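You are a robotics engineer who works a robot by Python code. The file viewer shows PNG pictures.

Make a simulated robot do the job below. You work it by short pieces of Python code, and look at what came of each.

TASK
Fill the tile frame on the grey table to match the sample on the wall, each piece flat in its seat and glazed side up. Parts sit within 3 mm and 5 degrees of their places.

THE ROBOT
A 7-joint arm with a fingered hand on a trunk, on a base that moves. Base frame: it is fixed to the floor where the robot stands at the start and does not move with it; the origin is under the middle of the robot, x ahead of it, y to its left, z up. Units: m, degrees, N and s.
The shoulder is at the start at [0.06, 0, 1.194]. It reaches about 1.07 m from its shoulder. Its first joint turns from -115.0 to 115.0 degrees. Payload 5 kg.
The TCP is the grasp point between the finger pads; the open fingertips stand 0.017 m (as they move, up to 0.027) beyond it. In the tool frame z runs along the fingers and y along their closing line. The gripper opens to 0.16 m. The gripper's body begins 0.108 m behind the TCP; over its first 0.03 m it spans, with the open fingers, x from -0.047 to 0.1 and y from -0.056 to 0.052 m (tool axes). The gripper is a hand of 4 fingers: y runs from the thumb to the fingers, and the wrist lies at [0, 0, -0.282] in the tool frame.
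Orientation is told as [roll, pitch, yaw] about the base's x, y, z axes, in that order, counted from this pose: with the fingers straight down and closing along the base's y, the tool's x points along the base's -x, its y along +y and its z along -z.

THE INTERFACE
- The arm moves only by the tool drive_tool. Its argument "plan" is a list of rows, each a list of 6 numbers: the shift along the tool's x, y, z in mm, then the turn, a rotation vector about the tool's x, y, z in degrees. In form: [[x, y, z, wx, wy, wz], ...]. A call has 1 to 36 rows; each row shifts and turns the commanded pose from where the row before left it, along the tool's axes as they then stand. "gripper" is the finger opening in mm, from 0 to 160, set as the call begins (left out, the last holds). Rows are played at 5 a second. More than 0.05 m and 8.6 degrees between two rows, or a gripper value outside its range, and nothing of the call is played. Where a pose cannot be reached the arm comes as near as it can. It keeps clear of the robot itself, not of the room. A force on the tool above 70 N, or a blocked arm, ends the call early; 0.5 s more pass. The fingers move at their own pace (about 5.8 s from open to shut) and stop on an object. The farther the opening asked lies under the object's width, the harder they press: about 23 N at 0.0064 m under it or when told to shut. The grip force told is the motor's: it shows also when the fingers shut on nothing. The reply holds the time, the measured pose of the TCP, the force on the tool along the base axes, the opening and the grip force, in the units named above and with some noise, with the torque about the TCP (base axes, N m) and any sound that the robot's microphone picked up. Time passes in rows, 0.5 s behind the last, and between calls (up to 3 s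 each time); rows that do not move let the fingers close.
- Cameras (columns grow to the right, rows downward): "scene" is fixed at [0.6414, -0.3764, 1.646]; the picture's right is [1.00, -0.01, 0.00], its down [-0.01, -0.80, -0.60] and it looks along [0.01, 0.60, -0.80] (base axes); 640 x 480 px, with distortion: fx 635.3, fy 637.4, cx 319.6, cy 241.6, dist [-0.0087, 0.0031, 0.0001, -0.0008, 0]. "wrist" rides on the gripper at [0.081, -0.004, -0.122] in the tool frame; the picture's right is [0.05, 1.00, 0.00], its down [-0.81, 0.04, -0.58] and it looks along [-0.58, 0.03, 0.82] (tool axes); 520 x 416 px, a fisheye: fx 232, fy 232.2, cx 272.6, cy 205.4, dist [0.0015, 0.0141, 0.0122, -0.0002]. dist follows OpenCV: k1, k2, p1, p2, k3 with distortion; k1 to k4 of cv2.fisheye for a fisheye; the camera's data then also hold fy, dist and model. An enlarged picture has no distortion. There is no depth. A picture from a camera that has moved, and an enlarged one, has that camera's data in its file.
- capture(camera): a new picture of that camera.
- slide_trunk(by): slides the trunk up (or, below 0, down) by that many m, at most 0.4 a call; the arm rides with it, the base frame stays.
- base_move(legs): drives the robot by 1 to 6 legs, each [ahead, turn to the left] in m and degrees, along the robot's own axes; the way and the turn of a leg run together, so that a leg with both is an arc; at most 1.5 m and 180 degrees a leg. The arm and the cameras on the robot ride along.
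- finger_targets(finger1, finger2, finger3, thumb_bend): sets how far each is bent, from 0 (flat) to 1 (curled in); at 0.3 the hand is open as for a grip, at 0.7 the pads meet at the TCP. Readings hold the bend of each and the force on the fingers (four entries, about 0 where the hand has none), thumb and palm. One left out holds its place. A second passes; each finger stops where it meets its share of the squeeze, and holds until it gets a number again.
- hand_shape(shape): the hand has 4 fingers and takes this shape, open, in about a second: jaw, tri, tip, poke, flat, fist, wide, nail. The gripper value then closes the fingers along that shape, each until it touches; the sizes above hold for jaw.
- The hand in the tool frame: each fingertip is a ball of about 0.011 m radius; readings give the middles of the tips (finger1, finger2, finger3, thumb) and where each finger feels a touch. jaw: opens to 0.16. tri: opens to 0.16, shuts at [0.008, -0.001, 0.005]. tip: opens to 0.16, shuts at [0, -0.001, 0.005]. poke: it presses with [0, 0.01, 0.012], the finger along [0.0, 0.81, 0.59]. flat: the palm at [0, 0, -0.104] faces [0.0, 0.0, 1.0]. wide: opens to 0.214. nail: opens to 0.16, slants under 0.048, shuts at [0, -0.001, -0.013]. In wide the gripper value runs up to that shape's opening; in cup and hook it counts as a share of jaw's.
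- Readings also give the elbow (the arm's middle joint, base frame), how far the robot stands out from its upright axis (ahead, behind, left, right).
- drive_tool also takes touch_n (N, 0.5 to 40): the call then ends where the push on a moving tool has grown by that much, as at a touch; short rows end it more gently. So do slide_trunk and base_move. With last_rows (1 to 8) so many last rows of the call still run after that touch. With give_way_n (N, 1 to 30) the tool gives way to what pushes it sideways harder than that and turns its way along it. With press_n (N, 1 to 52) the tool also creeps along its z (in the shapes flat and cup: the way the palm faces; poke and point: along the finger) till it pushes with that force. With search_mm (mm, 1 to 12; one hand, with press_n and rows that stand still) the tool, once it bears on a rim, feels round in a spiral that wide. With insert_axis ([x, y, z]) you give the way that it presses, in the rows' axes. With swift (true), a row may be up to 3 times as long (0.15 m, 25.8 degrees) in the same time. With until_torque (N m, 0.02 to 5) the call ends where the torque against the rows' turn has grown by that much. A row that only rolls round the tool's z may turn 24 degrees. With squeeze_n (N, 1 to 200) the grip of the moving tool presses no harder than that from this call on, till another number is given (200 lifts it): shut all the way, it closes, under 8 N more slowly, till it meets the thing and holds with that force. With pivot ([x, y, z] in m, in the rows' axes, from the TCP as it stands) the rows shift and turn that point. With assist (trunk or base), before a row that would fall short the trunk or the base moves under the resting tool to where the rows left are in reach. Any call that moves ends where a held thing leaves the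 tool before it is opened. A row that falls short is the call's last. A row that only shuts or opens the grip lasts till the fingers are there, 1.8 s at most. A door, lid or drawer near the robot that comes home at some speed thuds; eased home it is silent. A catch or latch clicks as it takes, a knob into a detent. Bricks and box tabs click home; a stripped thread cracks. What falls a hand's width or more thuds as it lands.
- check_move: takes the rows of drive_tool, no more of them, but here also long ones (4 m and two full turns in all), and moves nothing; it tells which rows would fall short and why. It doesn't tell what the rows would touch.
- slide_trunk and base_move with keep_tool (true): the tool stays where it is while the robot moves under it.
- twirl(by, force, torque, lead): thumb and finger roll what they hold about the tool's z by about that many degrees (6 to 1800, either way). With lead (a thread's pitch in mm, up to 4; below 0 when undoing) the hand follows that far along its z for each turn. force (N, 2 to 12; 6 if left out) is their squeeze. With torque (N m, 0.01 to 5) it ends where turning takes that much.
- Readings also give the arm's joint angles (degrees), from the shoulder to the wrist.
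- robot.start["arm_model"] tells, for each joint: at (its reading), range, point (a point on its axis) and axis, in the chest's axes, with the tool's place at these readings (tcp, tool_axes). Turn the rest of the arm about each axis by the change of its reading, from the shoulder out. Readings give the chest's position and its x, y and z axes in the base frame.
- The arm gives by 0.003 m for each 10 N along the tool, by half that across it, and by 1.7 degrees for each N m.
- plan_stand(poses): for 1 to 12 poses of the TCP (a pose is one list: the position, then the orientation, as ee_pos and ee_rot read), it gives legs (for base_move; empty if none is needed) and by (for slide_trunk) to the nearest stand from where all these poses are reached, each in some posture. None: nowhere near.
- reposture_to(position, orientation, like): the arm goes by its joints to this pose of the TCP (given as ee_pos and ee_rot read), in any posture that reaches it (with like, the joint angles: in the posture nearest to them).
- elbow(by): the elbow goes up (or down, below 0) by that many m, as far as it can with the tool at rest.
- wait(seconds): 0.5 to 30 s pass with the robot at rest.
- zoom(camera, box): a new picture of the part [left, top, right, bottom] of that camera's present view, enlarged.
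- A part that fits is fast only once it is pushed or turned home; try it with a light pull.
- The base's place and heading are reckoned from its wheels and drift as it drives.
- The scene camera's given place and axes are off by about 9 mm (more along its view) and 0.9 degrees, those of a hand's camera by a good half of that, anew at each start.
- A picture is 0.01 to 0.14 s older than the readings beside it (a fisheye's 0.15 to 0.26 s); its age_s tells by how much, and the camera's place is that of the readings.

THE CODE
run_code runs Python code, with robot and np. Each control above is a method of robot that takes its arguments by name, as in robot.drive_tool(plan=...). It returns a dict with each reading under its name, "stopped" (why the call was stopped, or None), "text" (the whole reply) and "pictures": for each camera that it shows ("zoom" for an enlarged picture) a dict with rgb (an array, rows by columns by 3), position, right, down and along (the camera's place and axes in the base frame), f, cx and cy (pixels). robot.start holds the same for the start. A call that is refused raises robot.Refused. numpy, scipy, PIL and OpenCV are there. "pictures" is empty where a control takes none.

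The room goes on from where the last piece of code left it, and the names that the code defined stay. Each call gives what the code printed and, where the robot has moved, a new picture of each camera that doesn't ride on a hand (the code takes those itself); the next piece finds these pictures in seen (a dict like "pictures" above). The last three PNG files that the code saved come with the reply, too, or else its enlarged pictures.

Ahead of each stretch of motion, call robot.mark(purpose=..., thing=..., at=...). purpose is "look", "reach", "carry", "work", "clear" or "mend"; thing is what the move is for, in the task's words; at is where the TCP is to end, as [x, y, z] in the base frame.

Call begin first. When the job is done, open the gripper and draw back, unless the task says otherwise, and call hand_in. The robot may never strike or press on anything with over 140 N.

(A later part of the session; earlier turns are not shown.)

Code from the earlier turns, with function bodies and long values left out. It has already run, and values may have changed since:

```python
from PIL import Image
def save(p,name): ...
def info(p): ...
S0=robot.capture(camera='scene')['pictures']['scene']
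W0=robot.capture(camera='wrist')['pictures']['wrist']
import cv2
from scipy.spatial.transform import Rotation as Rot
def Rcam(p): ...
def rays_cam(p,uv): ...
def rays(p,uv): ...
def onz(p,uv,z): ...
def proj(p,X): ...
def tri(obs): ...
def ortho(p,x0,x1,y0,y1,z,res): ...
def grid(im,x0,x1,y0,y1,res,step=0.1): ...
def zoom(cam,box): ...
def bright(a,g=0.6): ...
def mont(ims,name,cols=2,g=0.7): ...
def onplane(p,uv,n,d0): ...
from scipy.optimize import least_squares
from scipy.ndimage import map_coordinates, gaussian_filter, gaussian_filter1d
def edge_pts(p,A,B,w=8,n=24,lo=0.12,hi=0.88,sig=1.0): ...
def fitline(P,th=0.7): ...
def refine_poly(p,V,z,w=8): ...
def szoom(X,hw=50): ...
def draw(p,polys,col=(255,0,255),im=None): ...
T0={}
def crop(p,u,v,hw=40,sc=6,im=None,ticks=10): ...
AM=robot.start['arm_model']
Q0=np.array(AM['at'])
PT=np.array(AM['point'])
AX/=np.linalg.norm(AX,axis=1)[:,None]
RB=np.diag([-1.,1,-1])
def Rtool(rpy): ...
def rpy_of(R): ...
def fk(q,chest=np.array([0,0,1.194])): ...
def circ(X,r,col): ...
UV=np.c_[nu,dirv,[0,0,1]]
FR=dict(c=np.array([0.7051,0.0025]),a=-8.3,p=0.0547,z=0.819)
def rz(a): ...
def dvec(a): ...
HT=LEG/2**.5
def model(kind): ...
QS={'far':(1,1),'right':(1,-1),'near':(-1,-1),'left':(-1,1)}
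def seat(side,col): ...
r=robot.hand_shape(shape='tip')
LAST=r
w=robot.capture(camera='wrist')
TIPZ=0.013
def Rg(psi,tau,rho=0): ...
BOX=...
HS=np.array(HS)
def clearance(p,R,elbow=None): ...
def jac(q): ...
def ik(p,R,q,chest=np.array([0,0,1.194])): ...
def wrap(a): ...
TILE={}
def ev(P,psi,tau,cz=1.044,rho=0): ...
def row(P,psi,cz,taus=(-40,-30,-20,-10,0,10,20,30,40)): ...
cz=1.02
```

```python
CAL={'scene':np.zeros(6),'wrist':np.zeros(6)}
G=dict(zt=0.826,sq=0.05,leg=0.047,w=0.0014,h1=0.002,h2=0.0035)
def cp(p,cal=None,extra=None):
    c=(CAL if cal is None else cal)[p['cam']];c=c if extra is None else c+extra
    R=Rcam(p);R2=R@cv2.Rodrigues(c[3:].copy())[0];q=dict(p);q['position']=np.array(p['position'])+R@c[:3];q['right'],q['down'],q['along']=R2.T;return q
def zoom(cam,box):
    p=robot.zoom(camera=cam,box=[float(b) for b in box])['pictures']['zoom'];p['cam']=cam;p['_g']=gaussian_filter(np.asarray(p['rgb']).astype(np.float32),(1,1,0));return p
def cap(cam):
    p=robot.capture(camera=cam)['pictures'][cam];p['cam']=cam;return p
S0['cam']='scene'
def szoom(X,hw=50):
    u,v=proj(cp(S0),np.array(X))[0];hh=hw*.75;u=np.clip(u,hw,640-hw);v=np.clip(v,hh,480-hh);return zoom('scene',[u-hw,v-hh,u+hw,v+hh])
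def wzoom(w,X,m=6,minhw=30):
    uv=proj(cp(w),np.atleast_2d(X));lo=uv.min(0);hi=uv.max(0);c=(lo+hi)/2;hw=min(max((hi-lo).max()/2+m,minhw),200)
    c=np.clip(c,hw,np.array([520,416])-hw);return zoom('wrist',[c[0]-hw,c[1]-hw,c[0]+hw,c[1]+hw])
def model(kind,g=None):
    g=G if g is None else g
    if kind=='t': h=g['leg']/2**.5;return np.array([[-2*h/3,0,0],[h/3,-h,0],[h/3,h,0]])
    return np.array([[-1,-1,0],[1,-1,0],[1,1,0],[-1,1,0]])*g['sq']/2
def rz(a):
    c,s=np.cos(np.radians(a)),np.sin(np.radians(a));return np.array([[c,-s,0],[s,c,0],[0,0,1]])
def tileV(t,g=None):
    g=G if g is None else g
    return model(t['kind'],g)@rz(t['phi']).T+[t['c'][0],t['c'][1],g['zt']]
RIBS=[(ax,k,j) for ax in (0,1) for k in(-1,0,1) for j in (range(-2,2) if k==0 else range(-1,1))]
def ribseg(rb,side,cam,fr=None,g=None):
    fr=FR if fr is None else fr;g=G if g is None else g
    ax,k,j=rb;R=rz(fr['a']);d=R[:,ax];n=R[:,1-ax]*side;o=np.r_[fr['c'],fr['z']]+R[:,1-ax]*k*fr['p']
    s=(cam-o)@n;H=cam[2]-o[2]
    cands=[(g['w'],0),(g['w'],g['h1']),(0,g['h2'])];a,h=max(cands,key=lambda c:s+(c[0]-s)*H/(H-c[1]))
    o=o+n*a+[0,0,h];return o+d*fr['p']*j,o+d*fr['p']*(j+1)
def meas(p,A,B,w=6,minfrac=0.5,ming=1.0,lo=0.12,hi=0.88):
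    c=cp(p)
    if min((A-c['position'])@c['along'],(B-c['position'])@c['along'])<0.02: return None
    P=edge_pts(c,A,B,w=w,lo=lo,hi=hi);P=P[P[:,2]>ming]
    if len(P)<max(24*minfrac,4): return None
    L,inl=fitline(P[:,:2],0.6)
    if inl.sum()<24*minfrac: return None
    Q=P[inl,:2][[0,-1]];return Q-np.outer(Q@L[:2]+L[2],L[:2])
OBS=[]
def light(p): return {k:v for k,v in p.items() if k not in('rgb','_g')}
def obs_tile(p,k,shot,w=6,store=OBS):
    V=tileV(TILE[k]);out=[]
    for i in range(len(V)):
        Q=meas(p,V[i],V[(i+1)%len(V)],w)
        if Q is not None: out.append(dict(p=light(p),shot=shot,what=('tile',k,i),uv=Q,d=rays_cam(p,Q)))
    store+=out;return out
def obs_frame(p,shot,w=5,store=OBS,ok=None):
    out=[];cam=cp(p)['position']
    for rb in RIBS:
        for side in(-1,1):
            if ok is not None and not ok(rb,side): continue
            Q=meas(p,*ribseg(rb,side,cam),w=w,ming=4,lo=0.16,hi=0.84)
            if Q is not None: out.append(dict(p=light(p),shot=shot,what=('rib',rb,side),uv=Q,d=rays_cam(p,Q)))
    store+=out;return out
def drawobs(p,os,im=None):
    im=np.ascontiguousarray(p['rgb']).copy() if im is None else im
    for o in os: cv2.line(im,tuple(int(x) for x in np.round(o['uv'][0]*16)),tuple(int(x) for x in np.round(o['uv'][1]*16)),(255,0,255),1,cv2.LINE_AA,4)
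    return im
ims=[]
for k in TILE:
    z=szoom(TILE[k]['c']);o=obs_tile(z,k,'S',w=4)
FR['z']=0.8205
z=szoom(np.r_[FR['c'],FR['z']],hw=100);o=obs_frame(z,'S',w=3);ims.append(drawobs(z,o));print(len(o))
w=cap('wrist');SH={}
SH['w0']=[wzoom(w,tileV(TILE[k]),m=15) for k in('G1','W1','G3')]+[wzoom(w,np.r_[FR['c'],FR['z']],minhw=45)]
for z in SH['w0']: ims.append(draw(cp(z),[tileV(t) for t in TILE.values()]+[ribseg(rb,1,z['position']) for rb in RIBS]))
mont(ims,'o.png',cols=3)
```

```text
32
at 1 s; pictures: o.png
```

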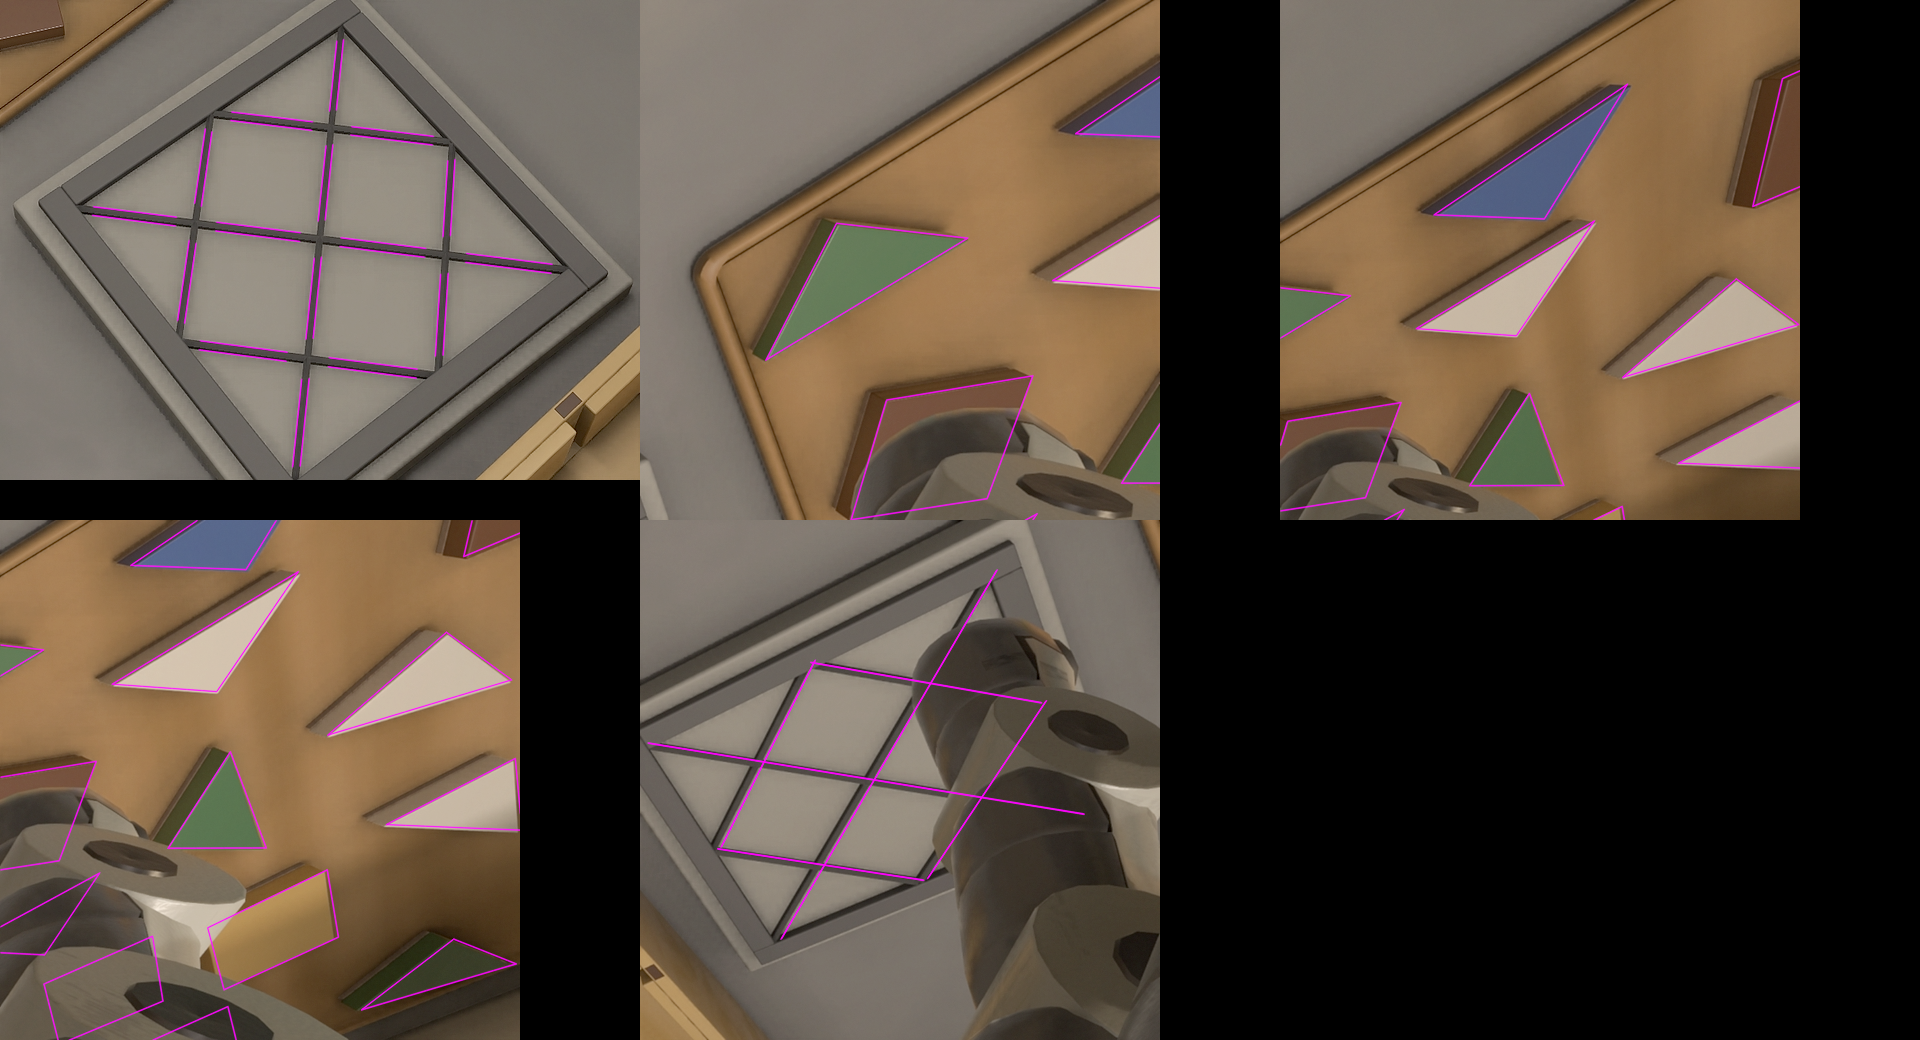

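```python
for z,ks in zip(SH['w0'],(['G1'],['W1','BL','W2'],['G3','W3','G4'])):
    for k in ks: obs_tile(z,k,'w0',w=6)
obs_frame(SH['w0'][3],'w0',w=4,ok=lambda rb,s: proj(SH['w0'][3],np.array(ribseg(rb,s,SH['w0'][3]['position'])))[:,0].max()<290)
LOG=[]
def pose(r): return np.array(r['ee_pos']),Rtool(r['ee_rot'])
def show(r):
    print('t',r['t'],'stop',r['stopped'],'pos',r['ee_pos'],'rot',r['ee_rot'],'F',r['wrist_force'],'open',r['opening'],'ff',r['finger_force'],r['finger forces']);print('  tips',r['fingertips'][1],r['fingertips'][3],'q',r['joint angles'],'elbow',r['elbow'],'chest',r['chest position'][2])
    ex=[l for l in r['text'].split('\n') if l.split(':')[0] not in ('t','ee_pos','ee_rot','wrist_force','wrist_torque','opening','finger_force','shape','bend','finger forces','fingertips','joint angles','elbow','trunk travel left (down, up)','robot x, y, heading','stands out','chest position','chest axes')]
    if ex: print('  ',ex)
def rows_from(p,R,poses):
    rows=[]
    for p2,R2 in poses:
        rows.append([float(x) for x in np.r_[R.T@(p2-p)*1000,Rot.from_matrix(R.T@R2).as_rotvec(degrees=True)]]);p,R=p2,R2
    return rows
PIN=np.array([0,-0.001,TIPZ])
def s2pose(s):
    R=Rg(s[3],s[4],s[5]);return np.array(s[:3])-R@PIN,R
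def timed(S,vmax=0.04,wmax=8.0,acc=0.012):
    """S: dense states [x,y,z,psi,tau,rho] -> states per row, easing in and out"""
    S=np.array(S,float);PR=[s2pose(s) for s in S]
    d=np.array([max(np.linalg.norm(b[0]-a[0]),np.degrees(np.linalg.norm(cv2.Rodrigues(a[1].T@b[1])[0]))*vmax/wmax) for a,b in zip(PR[:-1],PR[1:])]);L=np.r_[0,np.cumsum(d+1e-9)]
    n=1
    while True:
        i=np.arange(n);v=np.minimum(vmax,acc*(np.minimum(i,n-1-i)+0.5))
        if v.sum()>=L[-1]: break
        n+=1
    l=np.cumsum(v)*L[-1]/v.sum();return np.array([np.interp(l,L,S[:,j]) for j in range(6)]).T
def bez(*C,n=80):
    from math import comb
    C=np.array(C,float);t=np.linspace(0,1,n)[:,None];m=len(C)-1;return sum(comb(m,i)*t**i*(1-t)**(m-i)*C[i] for i in range(m+1))
def vet(states,verbose=True):
    q=np.array(LAST['joint angles']);ch=np.array(LAST['chest position']);mn={};Qs=[]
    for s in states:
        p,R=s2pose(s);q,el,e=ik(p,R,q,ch);Qs.append(q.copy())
        for k,v in clearance(p,R,el).items(): mn[k]=min(mn.get(k,9),v)
    Qs=np.array(Qs);txt=robot.check_move(plan=rows_from(*CMD,[s2pose(s) for s in states[:36]]))['text'].split('\nfingertips')[0]
    if verbose: print('rows',len(states),'clear',{k:round(v*1000) for k,v in mn.items() if v<0.08},'J6',Qs[:,5].min().round(),Qs[:,5].max().round(),'J7',Qs[:,6].min().round(),Qs[:,6].max().round(),'|',txt)
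    return mn,txt
def play(states,hold=0,**kw):
    global CMD,LAST,ST
    poses=[s2pose(s) for s in states];rows=rows_from(*CMD,poses)+[[0.]*6]*hold
    r=robot.drive_tool(plan=rows,**kw);LAST=r;LOG.append({k:v for k,v in r.items() if k!='pictures'})
    if r['stopped']: CMD=pose(r);ST=np.r_[CMD[0]+CMD[1]@PIN,(states[-1] if len(states) else ST)[3:]]
    elif len(states): CMD=poses[-1];ST=np.array(states[-1],float)
    show(r);p,R=pose(r);print('  err mm',((p-CMD[0])*1000).round(1),'deg',Rot.from_matrix(R@CMD[1].T).as_rotvec(degrees=True).round(2))
    return r
t=TILE['G1'];Pg=np.r_[t['c'][:2],G['zt']]-dvec(t['phi'])*HT/6
goal=np.r_[Pg+[0,0,0.035],t['phi'],0,0]
robot.mark(purpose='reach',thing='green triangle tile',at=[float(x) for x in s2pose(goal)[0]])
r=robot.slide_trunk(by=-0.19);show(r);LAST=r;CMD=pose(r)
ST=np.r_[CMD[0]+CMD[1]@PIN,90.1,0,0]
path=timed(bez(ST,np.r_[goal[:2],ST[2],goal[3:]],goal));vet(path)
w=cap('wrist');Image.fromarray(bright(w['rgb'])).resize((1040,832),Image.LANCZOS).save('w.png')
```

```text
t 3.8 stop None pos [0.4918, -0.2351, 0.9032] rot [0.0, -0.1, 0.1] F [-0.7, 0.2, -0.2] open 0.1602 ff 0.0 [0.0, 0.0, 0.0, 0.0, 0.0, 0.0]
  tips [0.0, 0.09, 0.007] [0.0002, -0.0928, 0.0043] q [25.9, 15.4, -3.1, 107.9, -17.1, 66.4, -137.6] elbow [0.1839, -0.0621, 1.3688] chest 1.0051
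rows 11 clear {} J6 59.0 66.0 J7 -136.0 -51.0 | every row is in reach
at 4 s; pictures: scene, w.png
```

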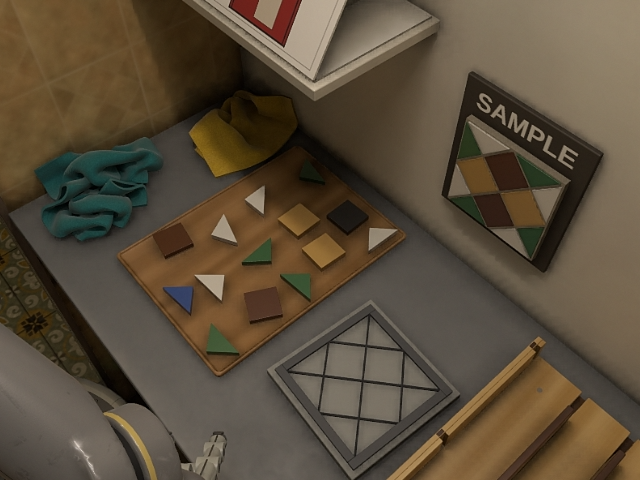

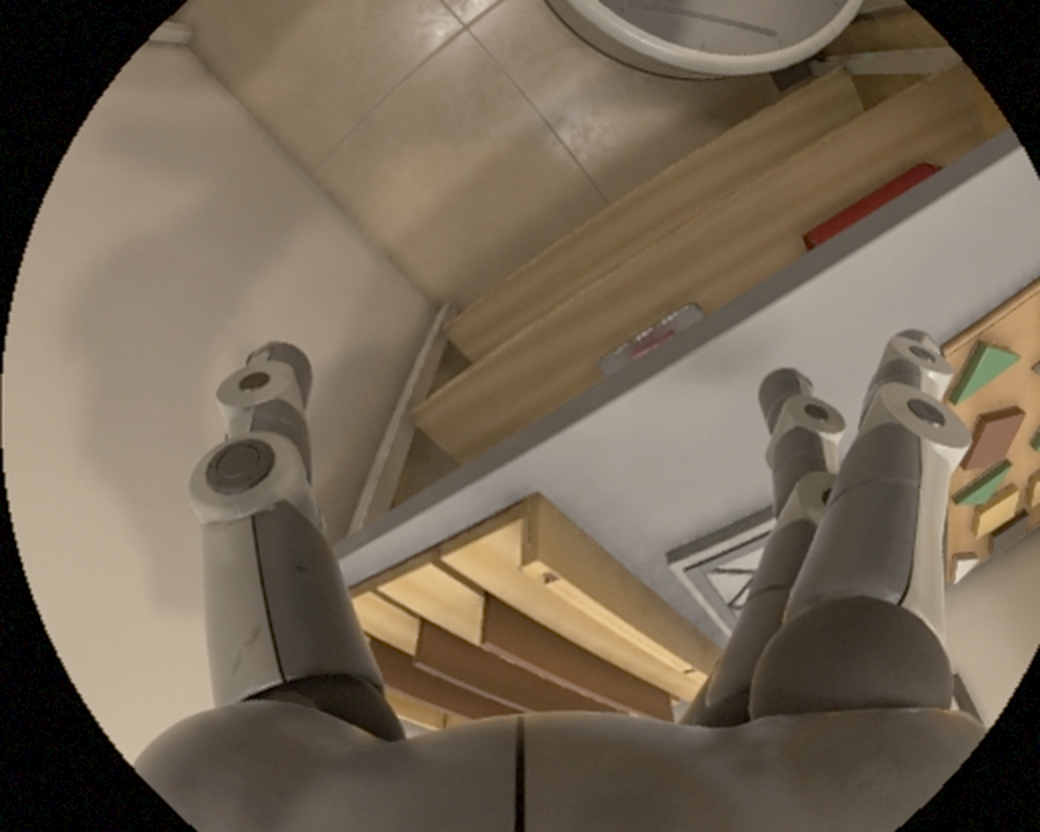

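```python
path=timed(bez(ST,np.r_[goal[:2],ST[2],goal[3:]],goal),vmax=0.02)
r=play(path,gripper=48)
w=cap('wrist');info(light(w))
allV=lambda c:[tileV(t) for t in TILE.values() if not t.get('gone')]+[ribseg(rb,1,c['position']) for rb in RIBS]
Image.fromarray(bright(draw(cp(w),allV(w)))).resize((1040,832),Image.LANCZOS).save('w.png')
z1=wzoom(w,tileV(TILE['G1']),m=60);z2=szoom(ST[:3],hw=70)
mont([draw(cp(z1),allV(z1)),z2],'o.png')
```

```text
t 7.7 stop None pos [0.4958, 0.0617, 0.8729] rot [-0.1, 0.2, -48.0] F [0.2, 0.5, 0.6] open 0.0478 ff 0.1 [0.0, 0.0, 0.0, 0.1, 0.1, 0.0]
  tips [-0.0002, 0.0344, 0.0065] [-0.0004, -0.0369, 0.0046] q [-2.7, 11.1, 5.6, 118.8, -16.9, 58.7, -48.7] elbow [0.176, 0.0078, 1.3787] chest 1.0051
   ["joints allow a turn about the tool's z of: [230.0, -130.0]"]
  err mm [-0.1  2.2 -1.1] deg [0.08 0.21 0.03]
Traceback (most recent call last):
  File "code18", line 4, in <module>
    w=cap('wrist');info(light(w))
                   ~~~~^^^^^^^^^^
  File "code1", line 8, in info
    def info(p): print({k:v for k,v in p.items() if k!='rgb'}, p['rgb'].shape)
                                                               ~^^^^^^^
KeyError: 'rgb'
at 8 s; pictures: scene
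```

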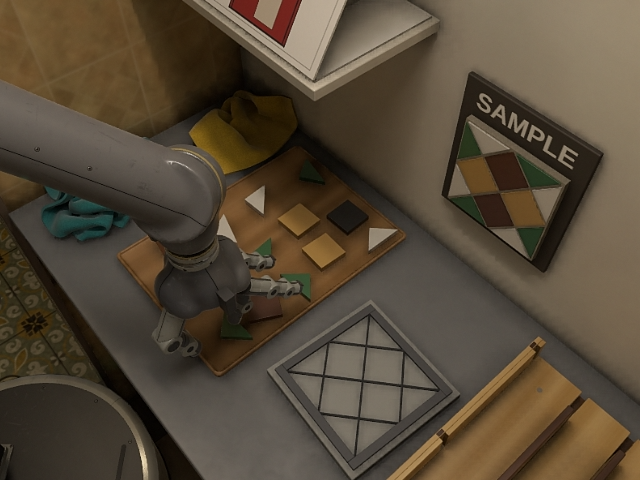

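```python
w=cap('wrist');info(w)
allV=lambda c:[tileV(t) for t in TILE.values() if not t.get('gone')]+[ribseg(rb,1,c['position']) for rb in RIBS]
Image.fromarray(bright(draw(cp(w),allV(w)))).resize((1040,832),Image.LANCZOS).save('w.png')
z1=wzoom(w,tileV(TILE['G1']),m=60);z2=szoom(ST[:3]+[0,0,.04],hw=100)
mont([draw(cp(z1),allV(z1)),z2],'o.png')
for i in range(4):
    x=cap('wrist');print(x['position'],x['right'],x['along'])
print(r['pictures'].keys())
p0,R0=pose(robot.start);print(R0.T@(W0['position']-p0),R0.T@Rcam(W0));p0,R0=pose(r);print(R0.T@(w['position']-p0),R0.T@Rcam(w))
```

```text
{'position': array([0.4395, 0.1182, 0.9958]), 'right': array([ 0.7067,  0.7075, -0.0003]), 'down': array([ 0.5793, -0.5785,  0.5743]), 'along': array([ 0.4061, -0.406 , -0.8187]), 'f': 232.0, 'cx': 272.6, 'cy': 205.4, 'fy': 232.2, 'dist': array([ 0.0015,  0.0141,  0.0122, -0.0002]), 'model': 'fisheye', 'age_s': 0.231, 'cam': 'wrist'} (416, 520, 3)
[0.4395 0.1182 0.9958] [ 0.7067  0.7075 -0.0003] [ 0.4061 -0.406  -0.8187]
[0.4395 0.1182 0.9958] [ 0.7067  0.7075 -0.0003] [ 0.4061 -0.406  -0.8187]
[0.4395 0.1182 0.9958] [ 0.7067  0.7075 -0.0003] [ 0.4061 -0.406  -0.8187]
[0.4395 0.1182 0.9958] [ 0.7067  0.7075 -0.0003] [ 0.4061 -0.406  -0.8187]
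dict_keys([])
[ 0.0792 -0.0029 -0.1223] [[ 0.0473 -0.8158 -0.5763]
 [ 0.9989  0.0385  0.0274]
 [-0.0002 -0.577   0.8168]]
[ 0.0801 -0.0042 -0.1226] [[ 0.0529 -0.8155 -0.5763]
 [ 0.9986  0.0424  0.0315]
 [-0.0013 -0.5772  0.8166]]
at 8 s; pictures: w.png, o.png
```

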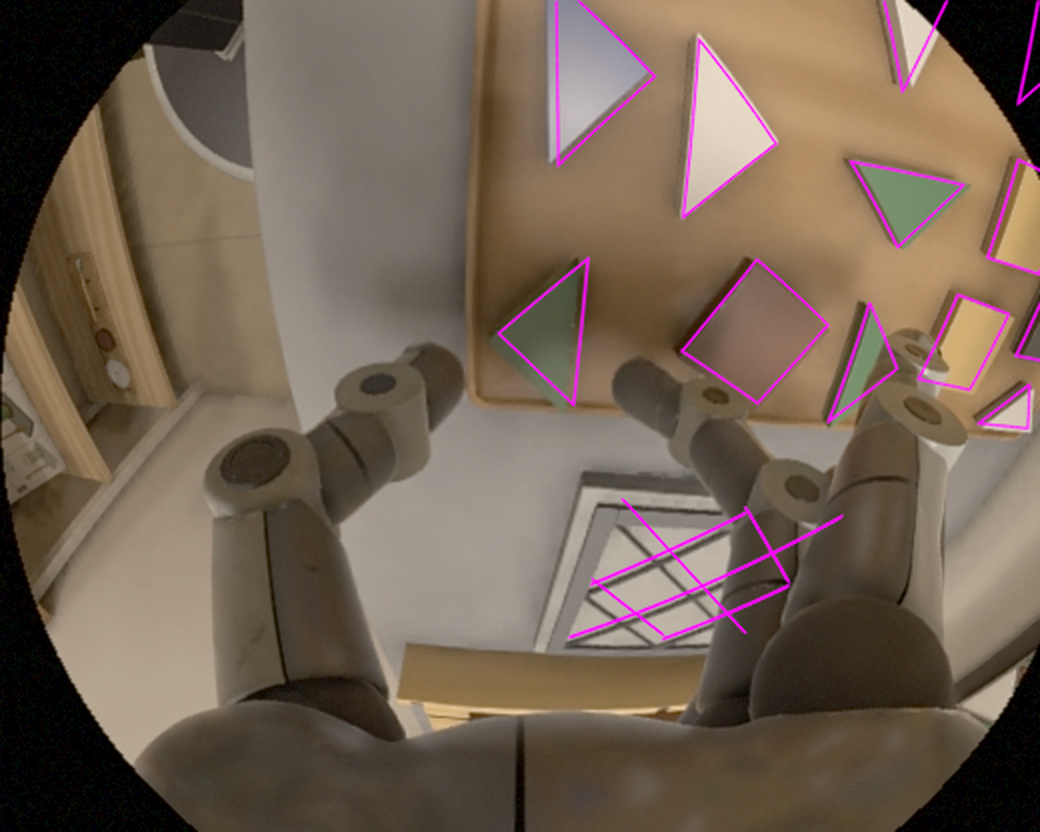

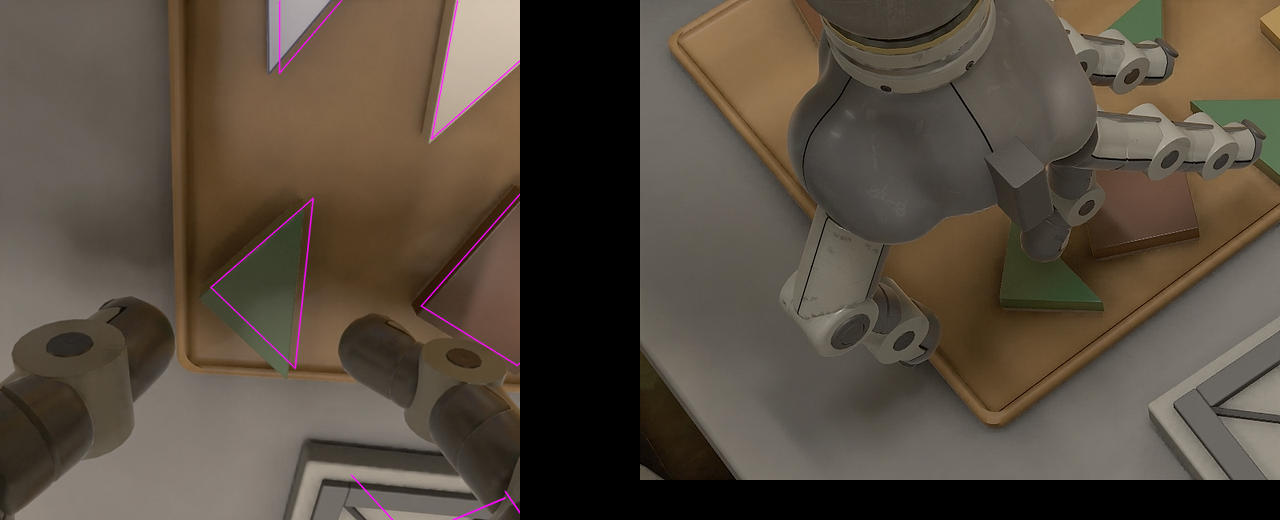

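```python
print(r['fingertips'],r['bend'])
SHOT={}
def seg_of(o,cam,tiles,fr,g):
    wh=o['what']
    if wh[0]=='tile': V=tileV(tiles[wh[1]],g);return V[wh[2]],V[(wh[2]+1)%len(V)]
    return ribseg(wh[1],wh[2],cam,fr,g)
def lres(o,pos,R,A,B):
    a=A-pos;b=B-pos;n=np.array([a[1]*b[2]-a[2]*b[1],a[2]*b[0]-a[0]*b[2],a[0]*b[1]-a[1]*b[0]]);n/=np.sqrt(n@n);m=(a+b)/2
    return (o['d']@(R.T@n))*np.sqrt(m@m)
EXTRA=[]
def BA(verbose=True):
    shots=sorted({o['shot'] for o in OBS if o['shot']!='S'});ks=list(TILE)
    gk=['zt','sq','leg','w','h1','h2']
    x0=np.r_[CAL['scene'],CAL['wrist'],[G[k] for k in gk],FR['c'],np.radians(FR['a']),FR['p'],FR['z'],np.ravel([[*TILE[k]['c'][:2],np.radians(TILE[k]['phi'])] for k in ks]),np.ravel([SHOT.get(s,np.zeros(6)) for s in shots])]
    def un(x):
        cal={'scene':x[:6],'wrist':x[6:12]};g=dict(zip(gk,x[12:18]));fr=dict(c=x[18:20],a=np.degrees(x[20]),p=x[21],z=x[22]);i=23
        tl={k:dict(TILE[k],c=np.r_[x[i+3*j:i+3*j+2],g['zt']],phi=np.degrees(x[i+3*j+2])) for j,k in enumerate(ks)};i+=3*len(ks)
        return cal,g,fr,tl,{s:x[i+6*j:i+6*j+6] for j,s in enumerate(shots)}
    def f(x):
        cal,g,fr,tl,sh=un(x);cams={};res=[]
        for o in OBS:
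            if o['shot'] not in cams: c=cp(o['p'],cal,sh.get(o['shot']));cams[o['shot']]=(c['position'],Rcam(c))
            pos,R=cams[o['shot']];res.append(lres(o,pos,R,*seg_of(o,pos,tl,fr,g))/0.0002)
        res=np.concatenate(res);res=np.sign(res)*np.sqrt(np.log1p(res**2))
        pri=[cal['scene']/np.r_[.007,.007,.012,[.01]*3],cal['wrist']/np.r_[[.004]*3,[.006]*3],[(g['h1']-.002)/.001,(g['h2']-.0035)/.001]]+[v/np.r_[[.0007]*3,[.003]*3] for v in sh.values()]
        return np.concatenate([res]+pri+[e(cal,g,fr) for e in EXTRA])
    s=least_squares(f,x0,x_scale=1e-3,max_nfev=25);cal,g,fr,tl,sh=un(s.x)
    CAL.update(cal);G.update(g);FR.update(fr);TILE.update(tl);SHOT.update(sh)
    if verbose:
        print('cal',{k:np.r_[v[:3]*1000,np.degrees(v[3:])].round(2) for k,v in cal.items()});print({k:round(v*1000,2) for k,v in g.items()},fr)
        rr=s.fun[:2*len(OBS)].reshape(-1,2)
        for k in ['S']+shots: m=[o['shot']==k for o in OBS];print(k,sum(m),'med mm',(np.median(np.abs(rr[m]))*.2).round(3),np.r_[sh[k][:3]*1000,np.degrees(sh[k][3:])].round(2) if k in sh else '')
ks=['G1','W1','B1','G3','BL']
SH['w1']=[wzoom(w,tileV(TILE[k]),m=12) for k in ks]+[wzoom(w,np.r_[FR['c'],FR['z']],minhw=55)]
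okf=lambda rb,s: proj(w,np.array(ribseg(rb,s,w['position'])))[:,0].max()<368
for ww in(18,5):
    OBS[:]=[o for o in OBS if o['shot']!='w1'];ims=[]
    for z,k in zip(SH['w1'],ks): ims.append(drawobs(z,obs_tile(z,k,'w1',w=ww)))
    if ww<10: z=SH['w1'][-1];ims.append(drawobs(z,obs_frame(z,'w1',w=5,ok=okf)))
    BA()
mont(ims,'o.png',cols=3)
```

```text
[[0.0295, 0.1218, -0.012], [-0.0002, 0.0344, 0.0065], [-0.0298, 0.122, -0.0118], [-0.0004, -0.0369, 0.0046]] [0.03, 0.58, 0.03, 0.58]
cal {'scene': array([-2.67,  2.08,  9.72,  0.35,  0.03,  0.03]), 'wrist': array([ 2.3 ,  3.41,  0.82, -0.23,  0.29,  0.06])}
{'zt': np.float64(839.48), 'sq': np.float64(48.94), 'leg': np.float64(46.17), 'w': np.float64(1.47), 'h1': np.float64(2.26), 'h2': np.float64(3.5)} {'c': array([0.7013, 0.0028]), 'a': np.float64(-8.322975364975045), 'p': np.float64(0.05364284596893901), 'z': np.float64(0.8320272673922611)}
S 79 med mm 0.026 
w0 39 med mm 0.108 [ 0.11  0.11 -0.19  0.01  0.13 -0.05]
w1 14 med mm 0.05 [-0.04 -0.01  0.22 -0.07 -0.06  0.07]
cal {'scene': array([-2.32,  3.52, 12.66,  0.42,  0.07,  0.07]), 'wrist': array([ 2.85,  5.27,  1.47, -0.27,  0.35,  0.08])}
{'zt': np.float64(841.31), 'sq': np.float64(48.72), 'leg': np.float64(45.95), 'w': np.float64(1.47), 'h1': np.float64(2.22), 'h2': np.float64(2.94)} {'c': array([0.7016, 0.0017]), 'a': np.float64(-8.373191099809294), 'p': np.float64(0.053272928528735844), 'z': np.float64(0.8352181879062611)}
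S 79 med mm 0.035 
w0 39 med mm 0.118 [ 0.2   0.18 -0.34  0.02  0.03 -0.1 ]
w1 24 med mm 0.069 [-0.11 -0.03  0.38 -0.09  0.06  0.12]
at 8 s; pictures: o.png
```

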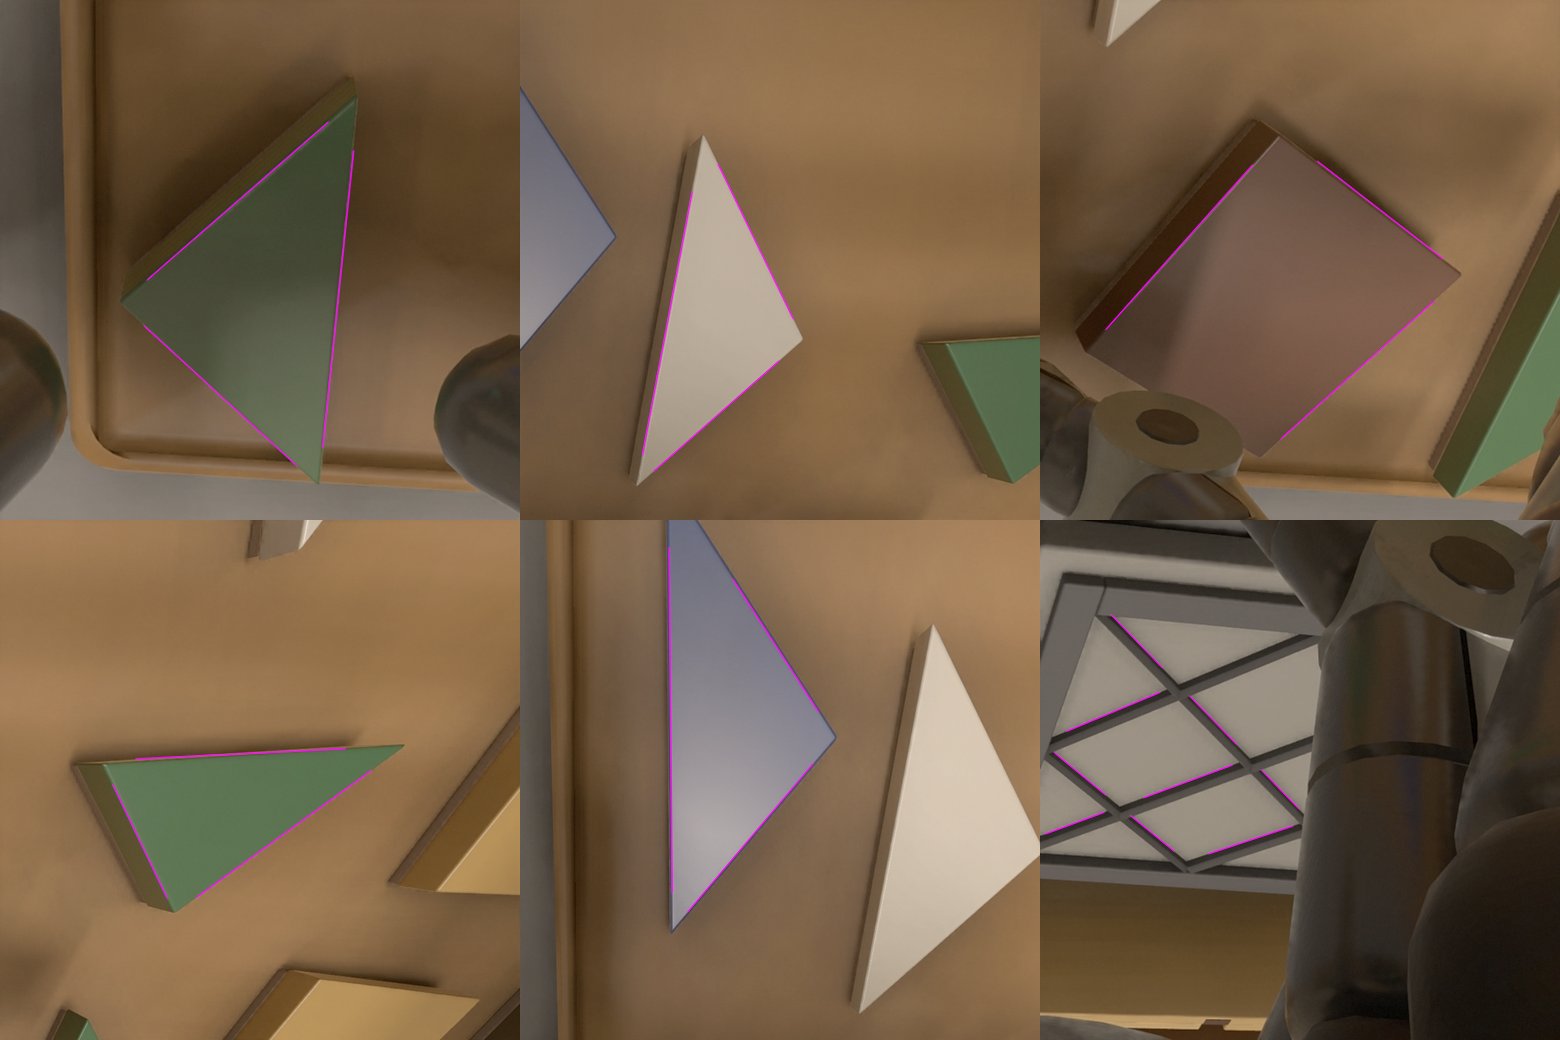

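```python
def ballring(c,X,r):
    d=X-c['position'];D=np.linalg.norm(d);d=d/D;a=np.cross(d,c['down']);a/=np.linalg.norm(a);b=np.cross(d,a);th=np.linspace(0,2*np.pi,37)[:-1]
    return X+r/np.sqrt(1-(r/D)**2)*(np.cos(th)[:,None]*a+np.sin(th)[:,None]*b)
def tipsW(r): p,R=pose(r);return p+np.array(r['fingertips'])@R.T
TW=tipsW(LAST);ims=[];TP=[]
for cam,i in(('wrist',3),('wrist',1),('wrist',0),('scene',3),('scene',1),('scene',2)):
    z=wzoom(w,TW[i],minhw=35) if cam=='wrist' else szoom(TW[i],hw=25)
    im=draw(z,[ballring(z,TW[i],0.011)],(0,255,255));im=draw(cp(z),[ballring(cp(z),TW[i],0.011)],im=im);ims.append(im);TP.append(z)
mont(ims,'o.png',cols=3,g=0.55)
```

```text
at 8 s; pictures: o.png
```

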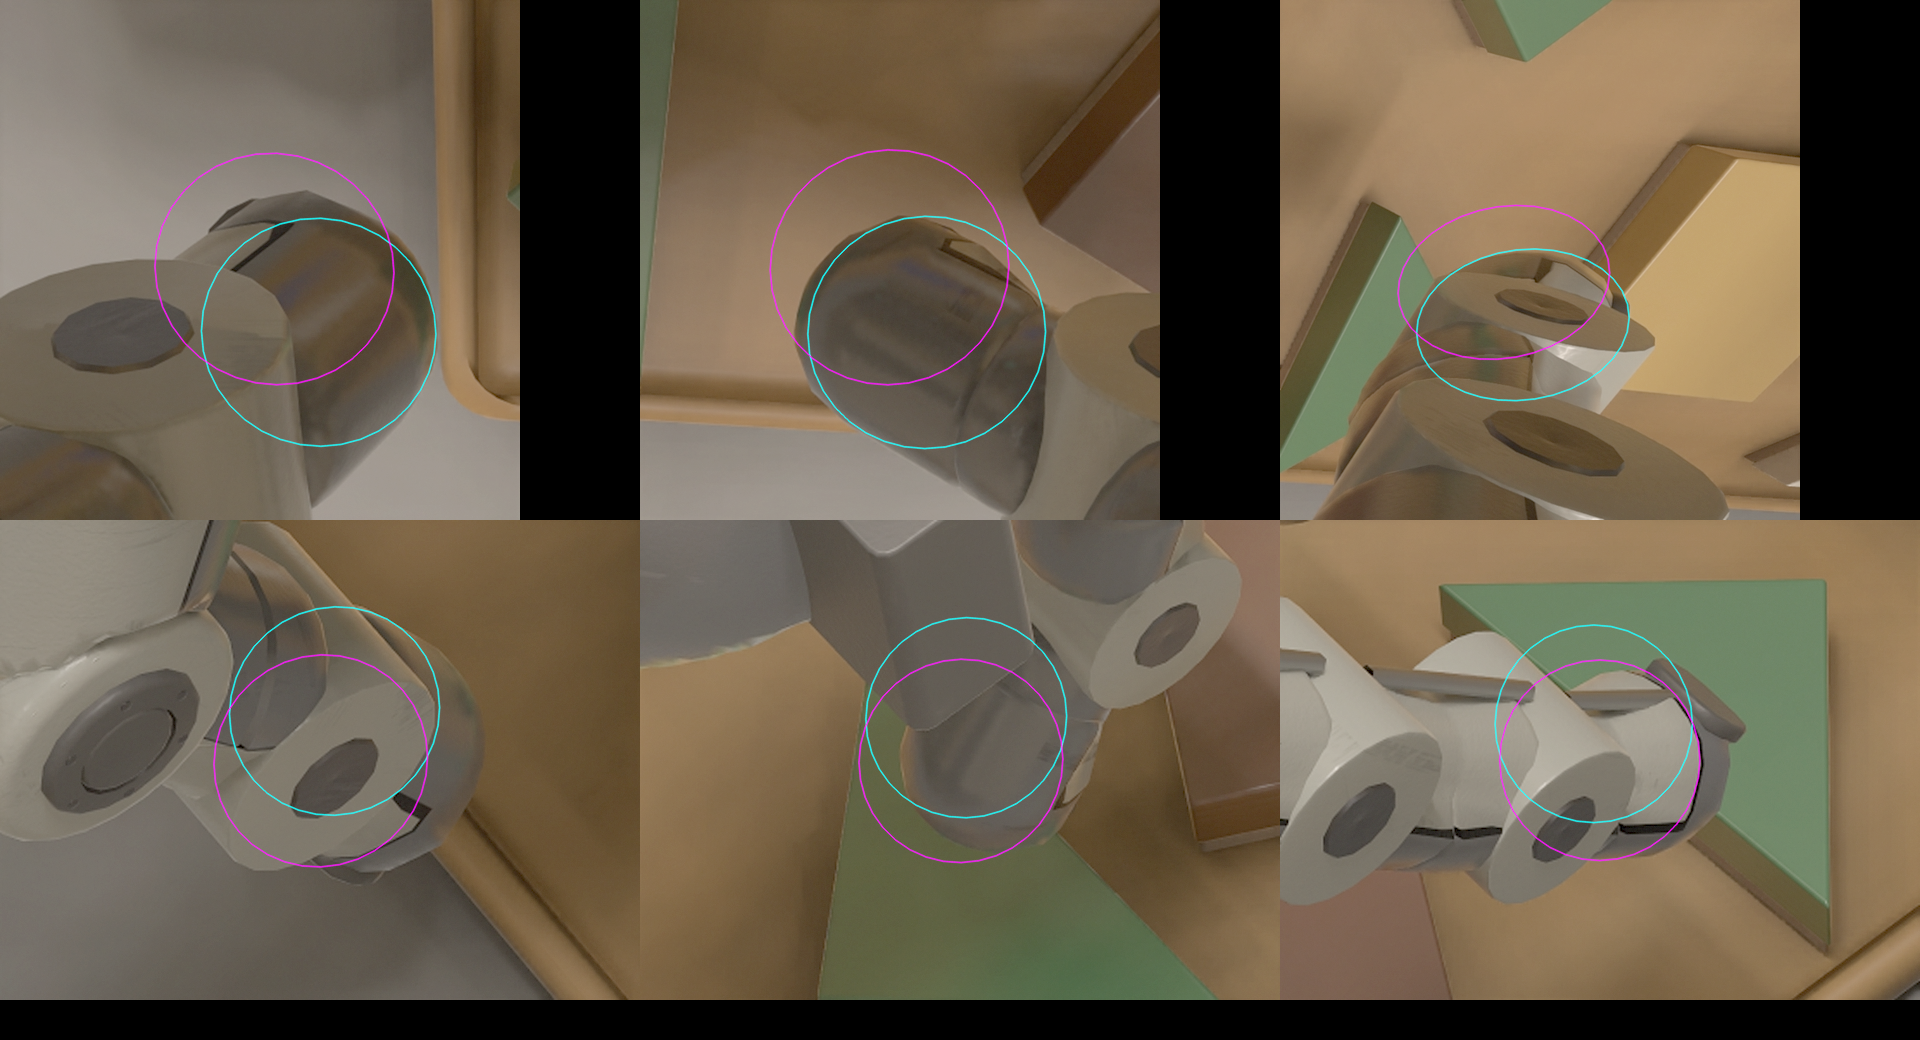

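```python
MT=np.array([0.0806,-0.0038,-0.1223])
MR=Rot.from_matrix([pose(robot.start)[1].T@Rcam(W0),pose(LAST)[1].T@Rcam(w),np.array(AM['tool_axes'])@Rcam(W0)]).mean().as_matrix()
def toolof(w):
    R=Rcam(w)@MR.T;U,_,Vt=np.linalg.svd(R);R=U@Vt;return np.array(w['position'])-R@MT,R
print(toolof(w)[0],CMD[0],LAST['ee_pos'],rpy_of(toolof(w)[1]),toolof(W0)[0],rpy_of(toolof(W0)[1]))
PTS=[]
p,R=toolof(w);TW=p+np.array(LAST['fingertips'])@R.T
for z,uv,i,s in zip(TP,[(305,322),(273,332),(243,328),(366,230),(361,231),(350,238)],[3,1,0,3,1,2],[.0004,.0004,.0008,.001,.001,.001]):
    PTS.append((light(z),rays_cam(z,uv)[0],TW[i],s))
def ptres(cal,g,fr):
    out=[]
    for z,d,X,s in PTS:
        c=cp(z,cal);v=Rcam(c).T@(X-c['position']);out.append((v-d*(v@d))/s)
    return np.concatenate(out)
EXTRA[:]=[ptres];BA();print(ptres(CAL,G,FR).reshape(-1,3).round(1))
for o in OBS:
    if o['shot']=='w1':
        c=cp(o['p'],None,SHOT['w1']);print(o['what'],(lres(o,c['position'],Rcam(c),*seg_of(o,c['position'],TILE,FR,G))*1000).round(2))
Image.fromarray(bright(draw(cp(w),allV(w)))).resize((1040,832),Image.LANCZOS).save('w.png')
z=SH['w1'][-1];mont([draw(cp(z),allV(z)),draw(cp(SH['w0'][3]),allV(SH['w0'][3]))],'o.png')
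```

```text
[0.4961 0.0612 0.8732] [0.4959 0.0595 0.874 ] [0.4958, 0.0617, 0.8729] [ -0.046    0.1768 -47.8316] [ 0.4924 -0.2347  1.091 ] [-0.0095 -0.0141 -0.0542]
cal {'scene': array([-4.15,  4.7 ,  9.84,  0.46, -0.06, -0.15]), 'wrist': array([-0.04,  0.41,  1.38, -0.25,  0.44, -0.2 ])}
{'zt': np.float64(836.87), 'sq': np.float64(49.12), 'leg': np.float64(46.33), 'w': np.float64(1.48), 'h1': np.float64(2.21), 'h2': np.float64(2.94)} {'c': array([0.6989, 0.0028]), 'a': np.float64(-8.109684104140538), 'p': np.float64(0.053700005980071866), 'z': np.float64(0.8307134422889575)}
S 79 med mm 0.038 
w0 39 med mm 0.141 [ 0.75  0.81 -0.8  -0.01  0.16 -0.02]
w1 24 med mm 0.076 [-0.23 -0.42  0.51 -0.09  0.08  0.15]
[[-0.3  1.1  0. ]
 [ 0.3 -1.  -0.1]
 [-0.9 -0.9  0.8]
 [-0.5 -0.4 -0. ]
 [-0.2 -0.3 -0. ]
 [ 0.6 -0.9  0.1]]
('tile', 'G1', 0) [ 0.21 -0.  ]
('tile', 'G1', 1) [0.06 0.24]
('tile', 'G1', 2) [-0.47 -0.56]
('tile', 'W1', 0) [-0.04 -0.05]
('tile', 'W1', 1) [-0.01 -0.03]
('tile', 'W1', 2) [0.   0.01]
('tile', 'B1', 0) [-0.07 -0.11]
('tile', 'B1', 2) [-0.2  -0.02]
('tile', 'B1', 3) [0.02 0.04]
('tile', 'G3', 0) [-0.05 -0.03]
('tile', 'G3', 1) [0.03 0.5 ]
('tile', 'G3', 2) [-0.05 -0.06]
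('tile', 'BL', 0) [-0.65 -0.67]
('tile', 'BL', 1) [-0.16 -0.31]
('tile', 'BL', 2) [-0.21 -0.23]
('rib', (0, -1, -1), -1) [0.17 0.09]
('rib', (0, -1, 0), -1) [ 0.12 -0.1 ]
('rib', (0, 0, -2), -1) [0.15 0.11]
('rib', (0, 0, -1), -1) [ 0.08 -0.05]
('rib', (0, 0, 0), -1) [-0.08 -0.14]
('rib', (1, -1, -1), 1) [0.01 0.08]
('rib', (1, 0, -2), 1) [-0.1  -0.03]
('rib', (1, 0, -1), 1) [-0.02  0.04]
('rib', (1, 1, -1), 1) [-0.12 -0.04]
at 8 s; pictures: w.png, o.png
```

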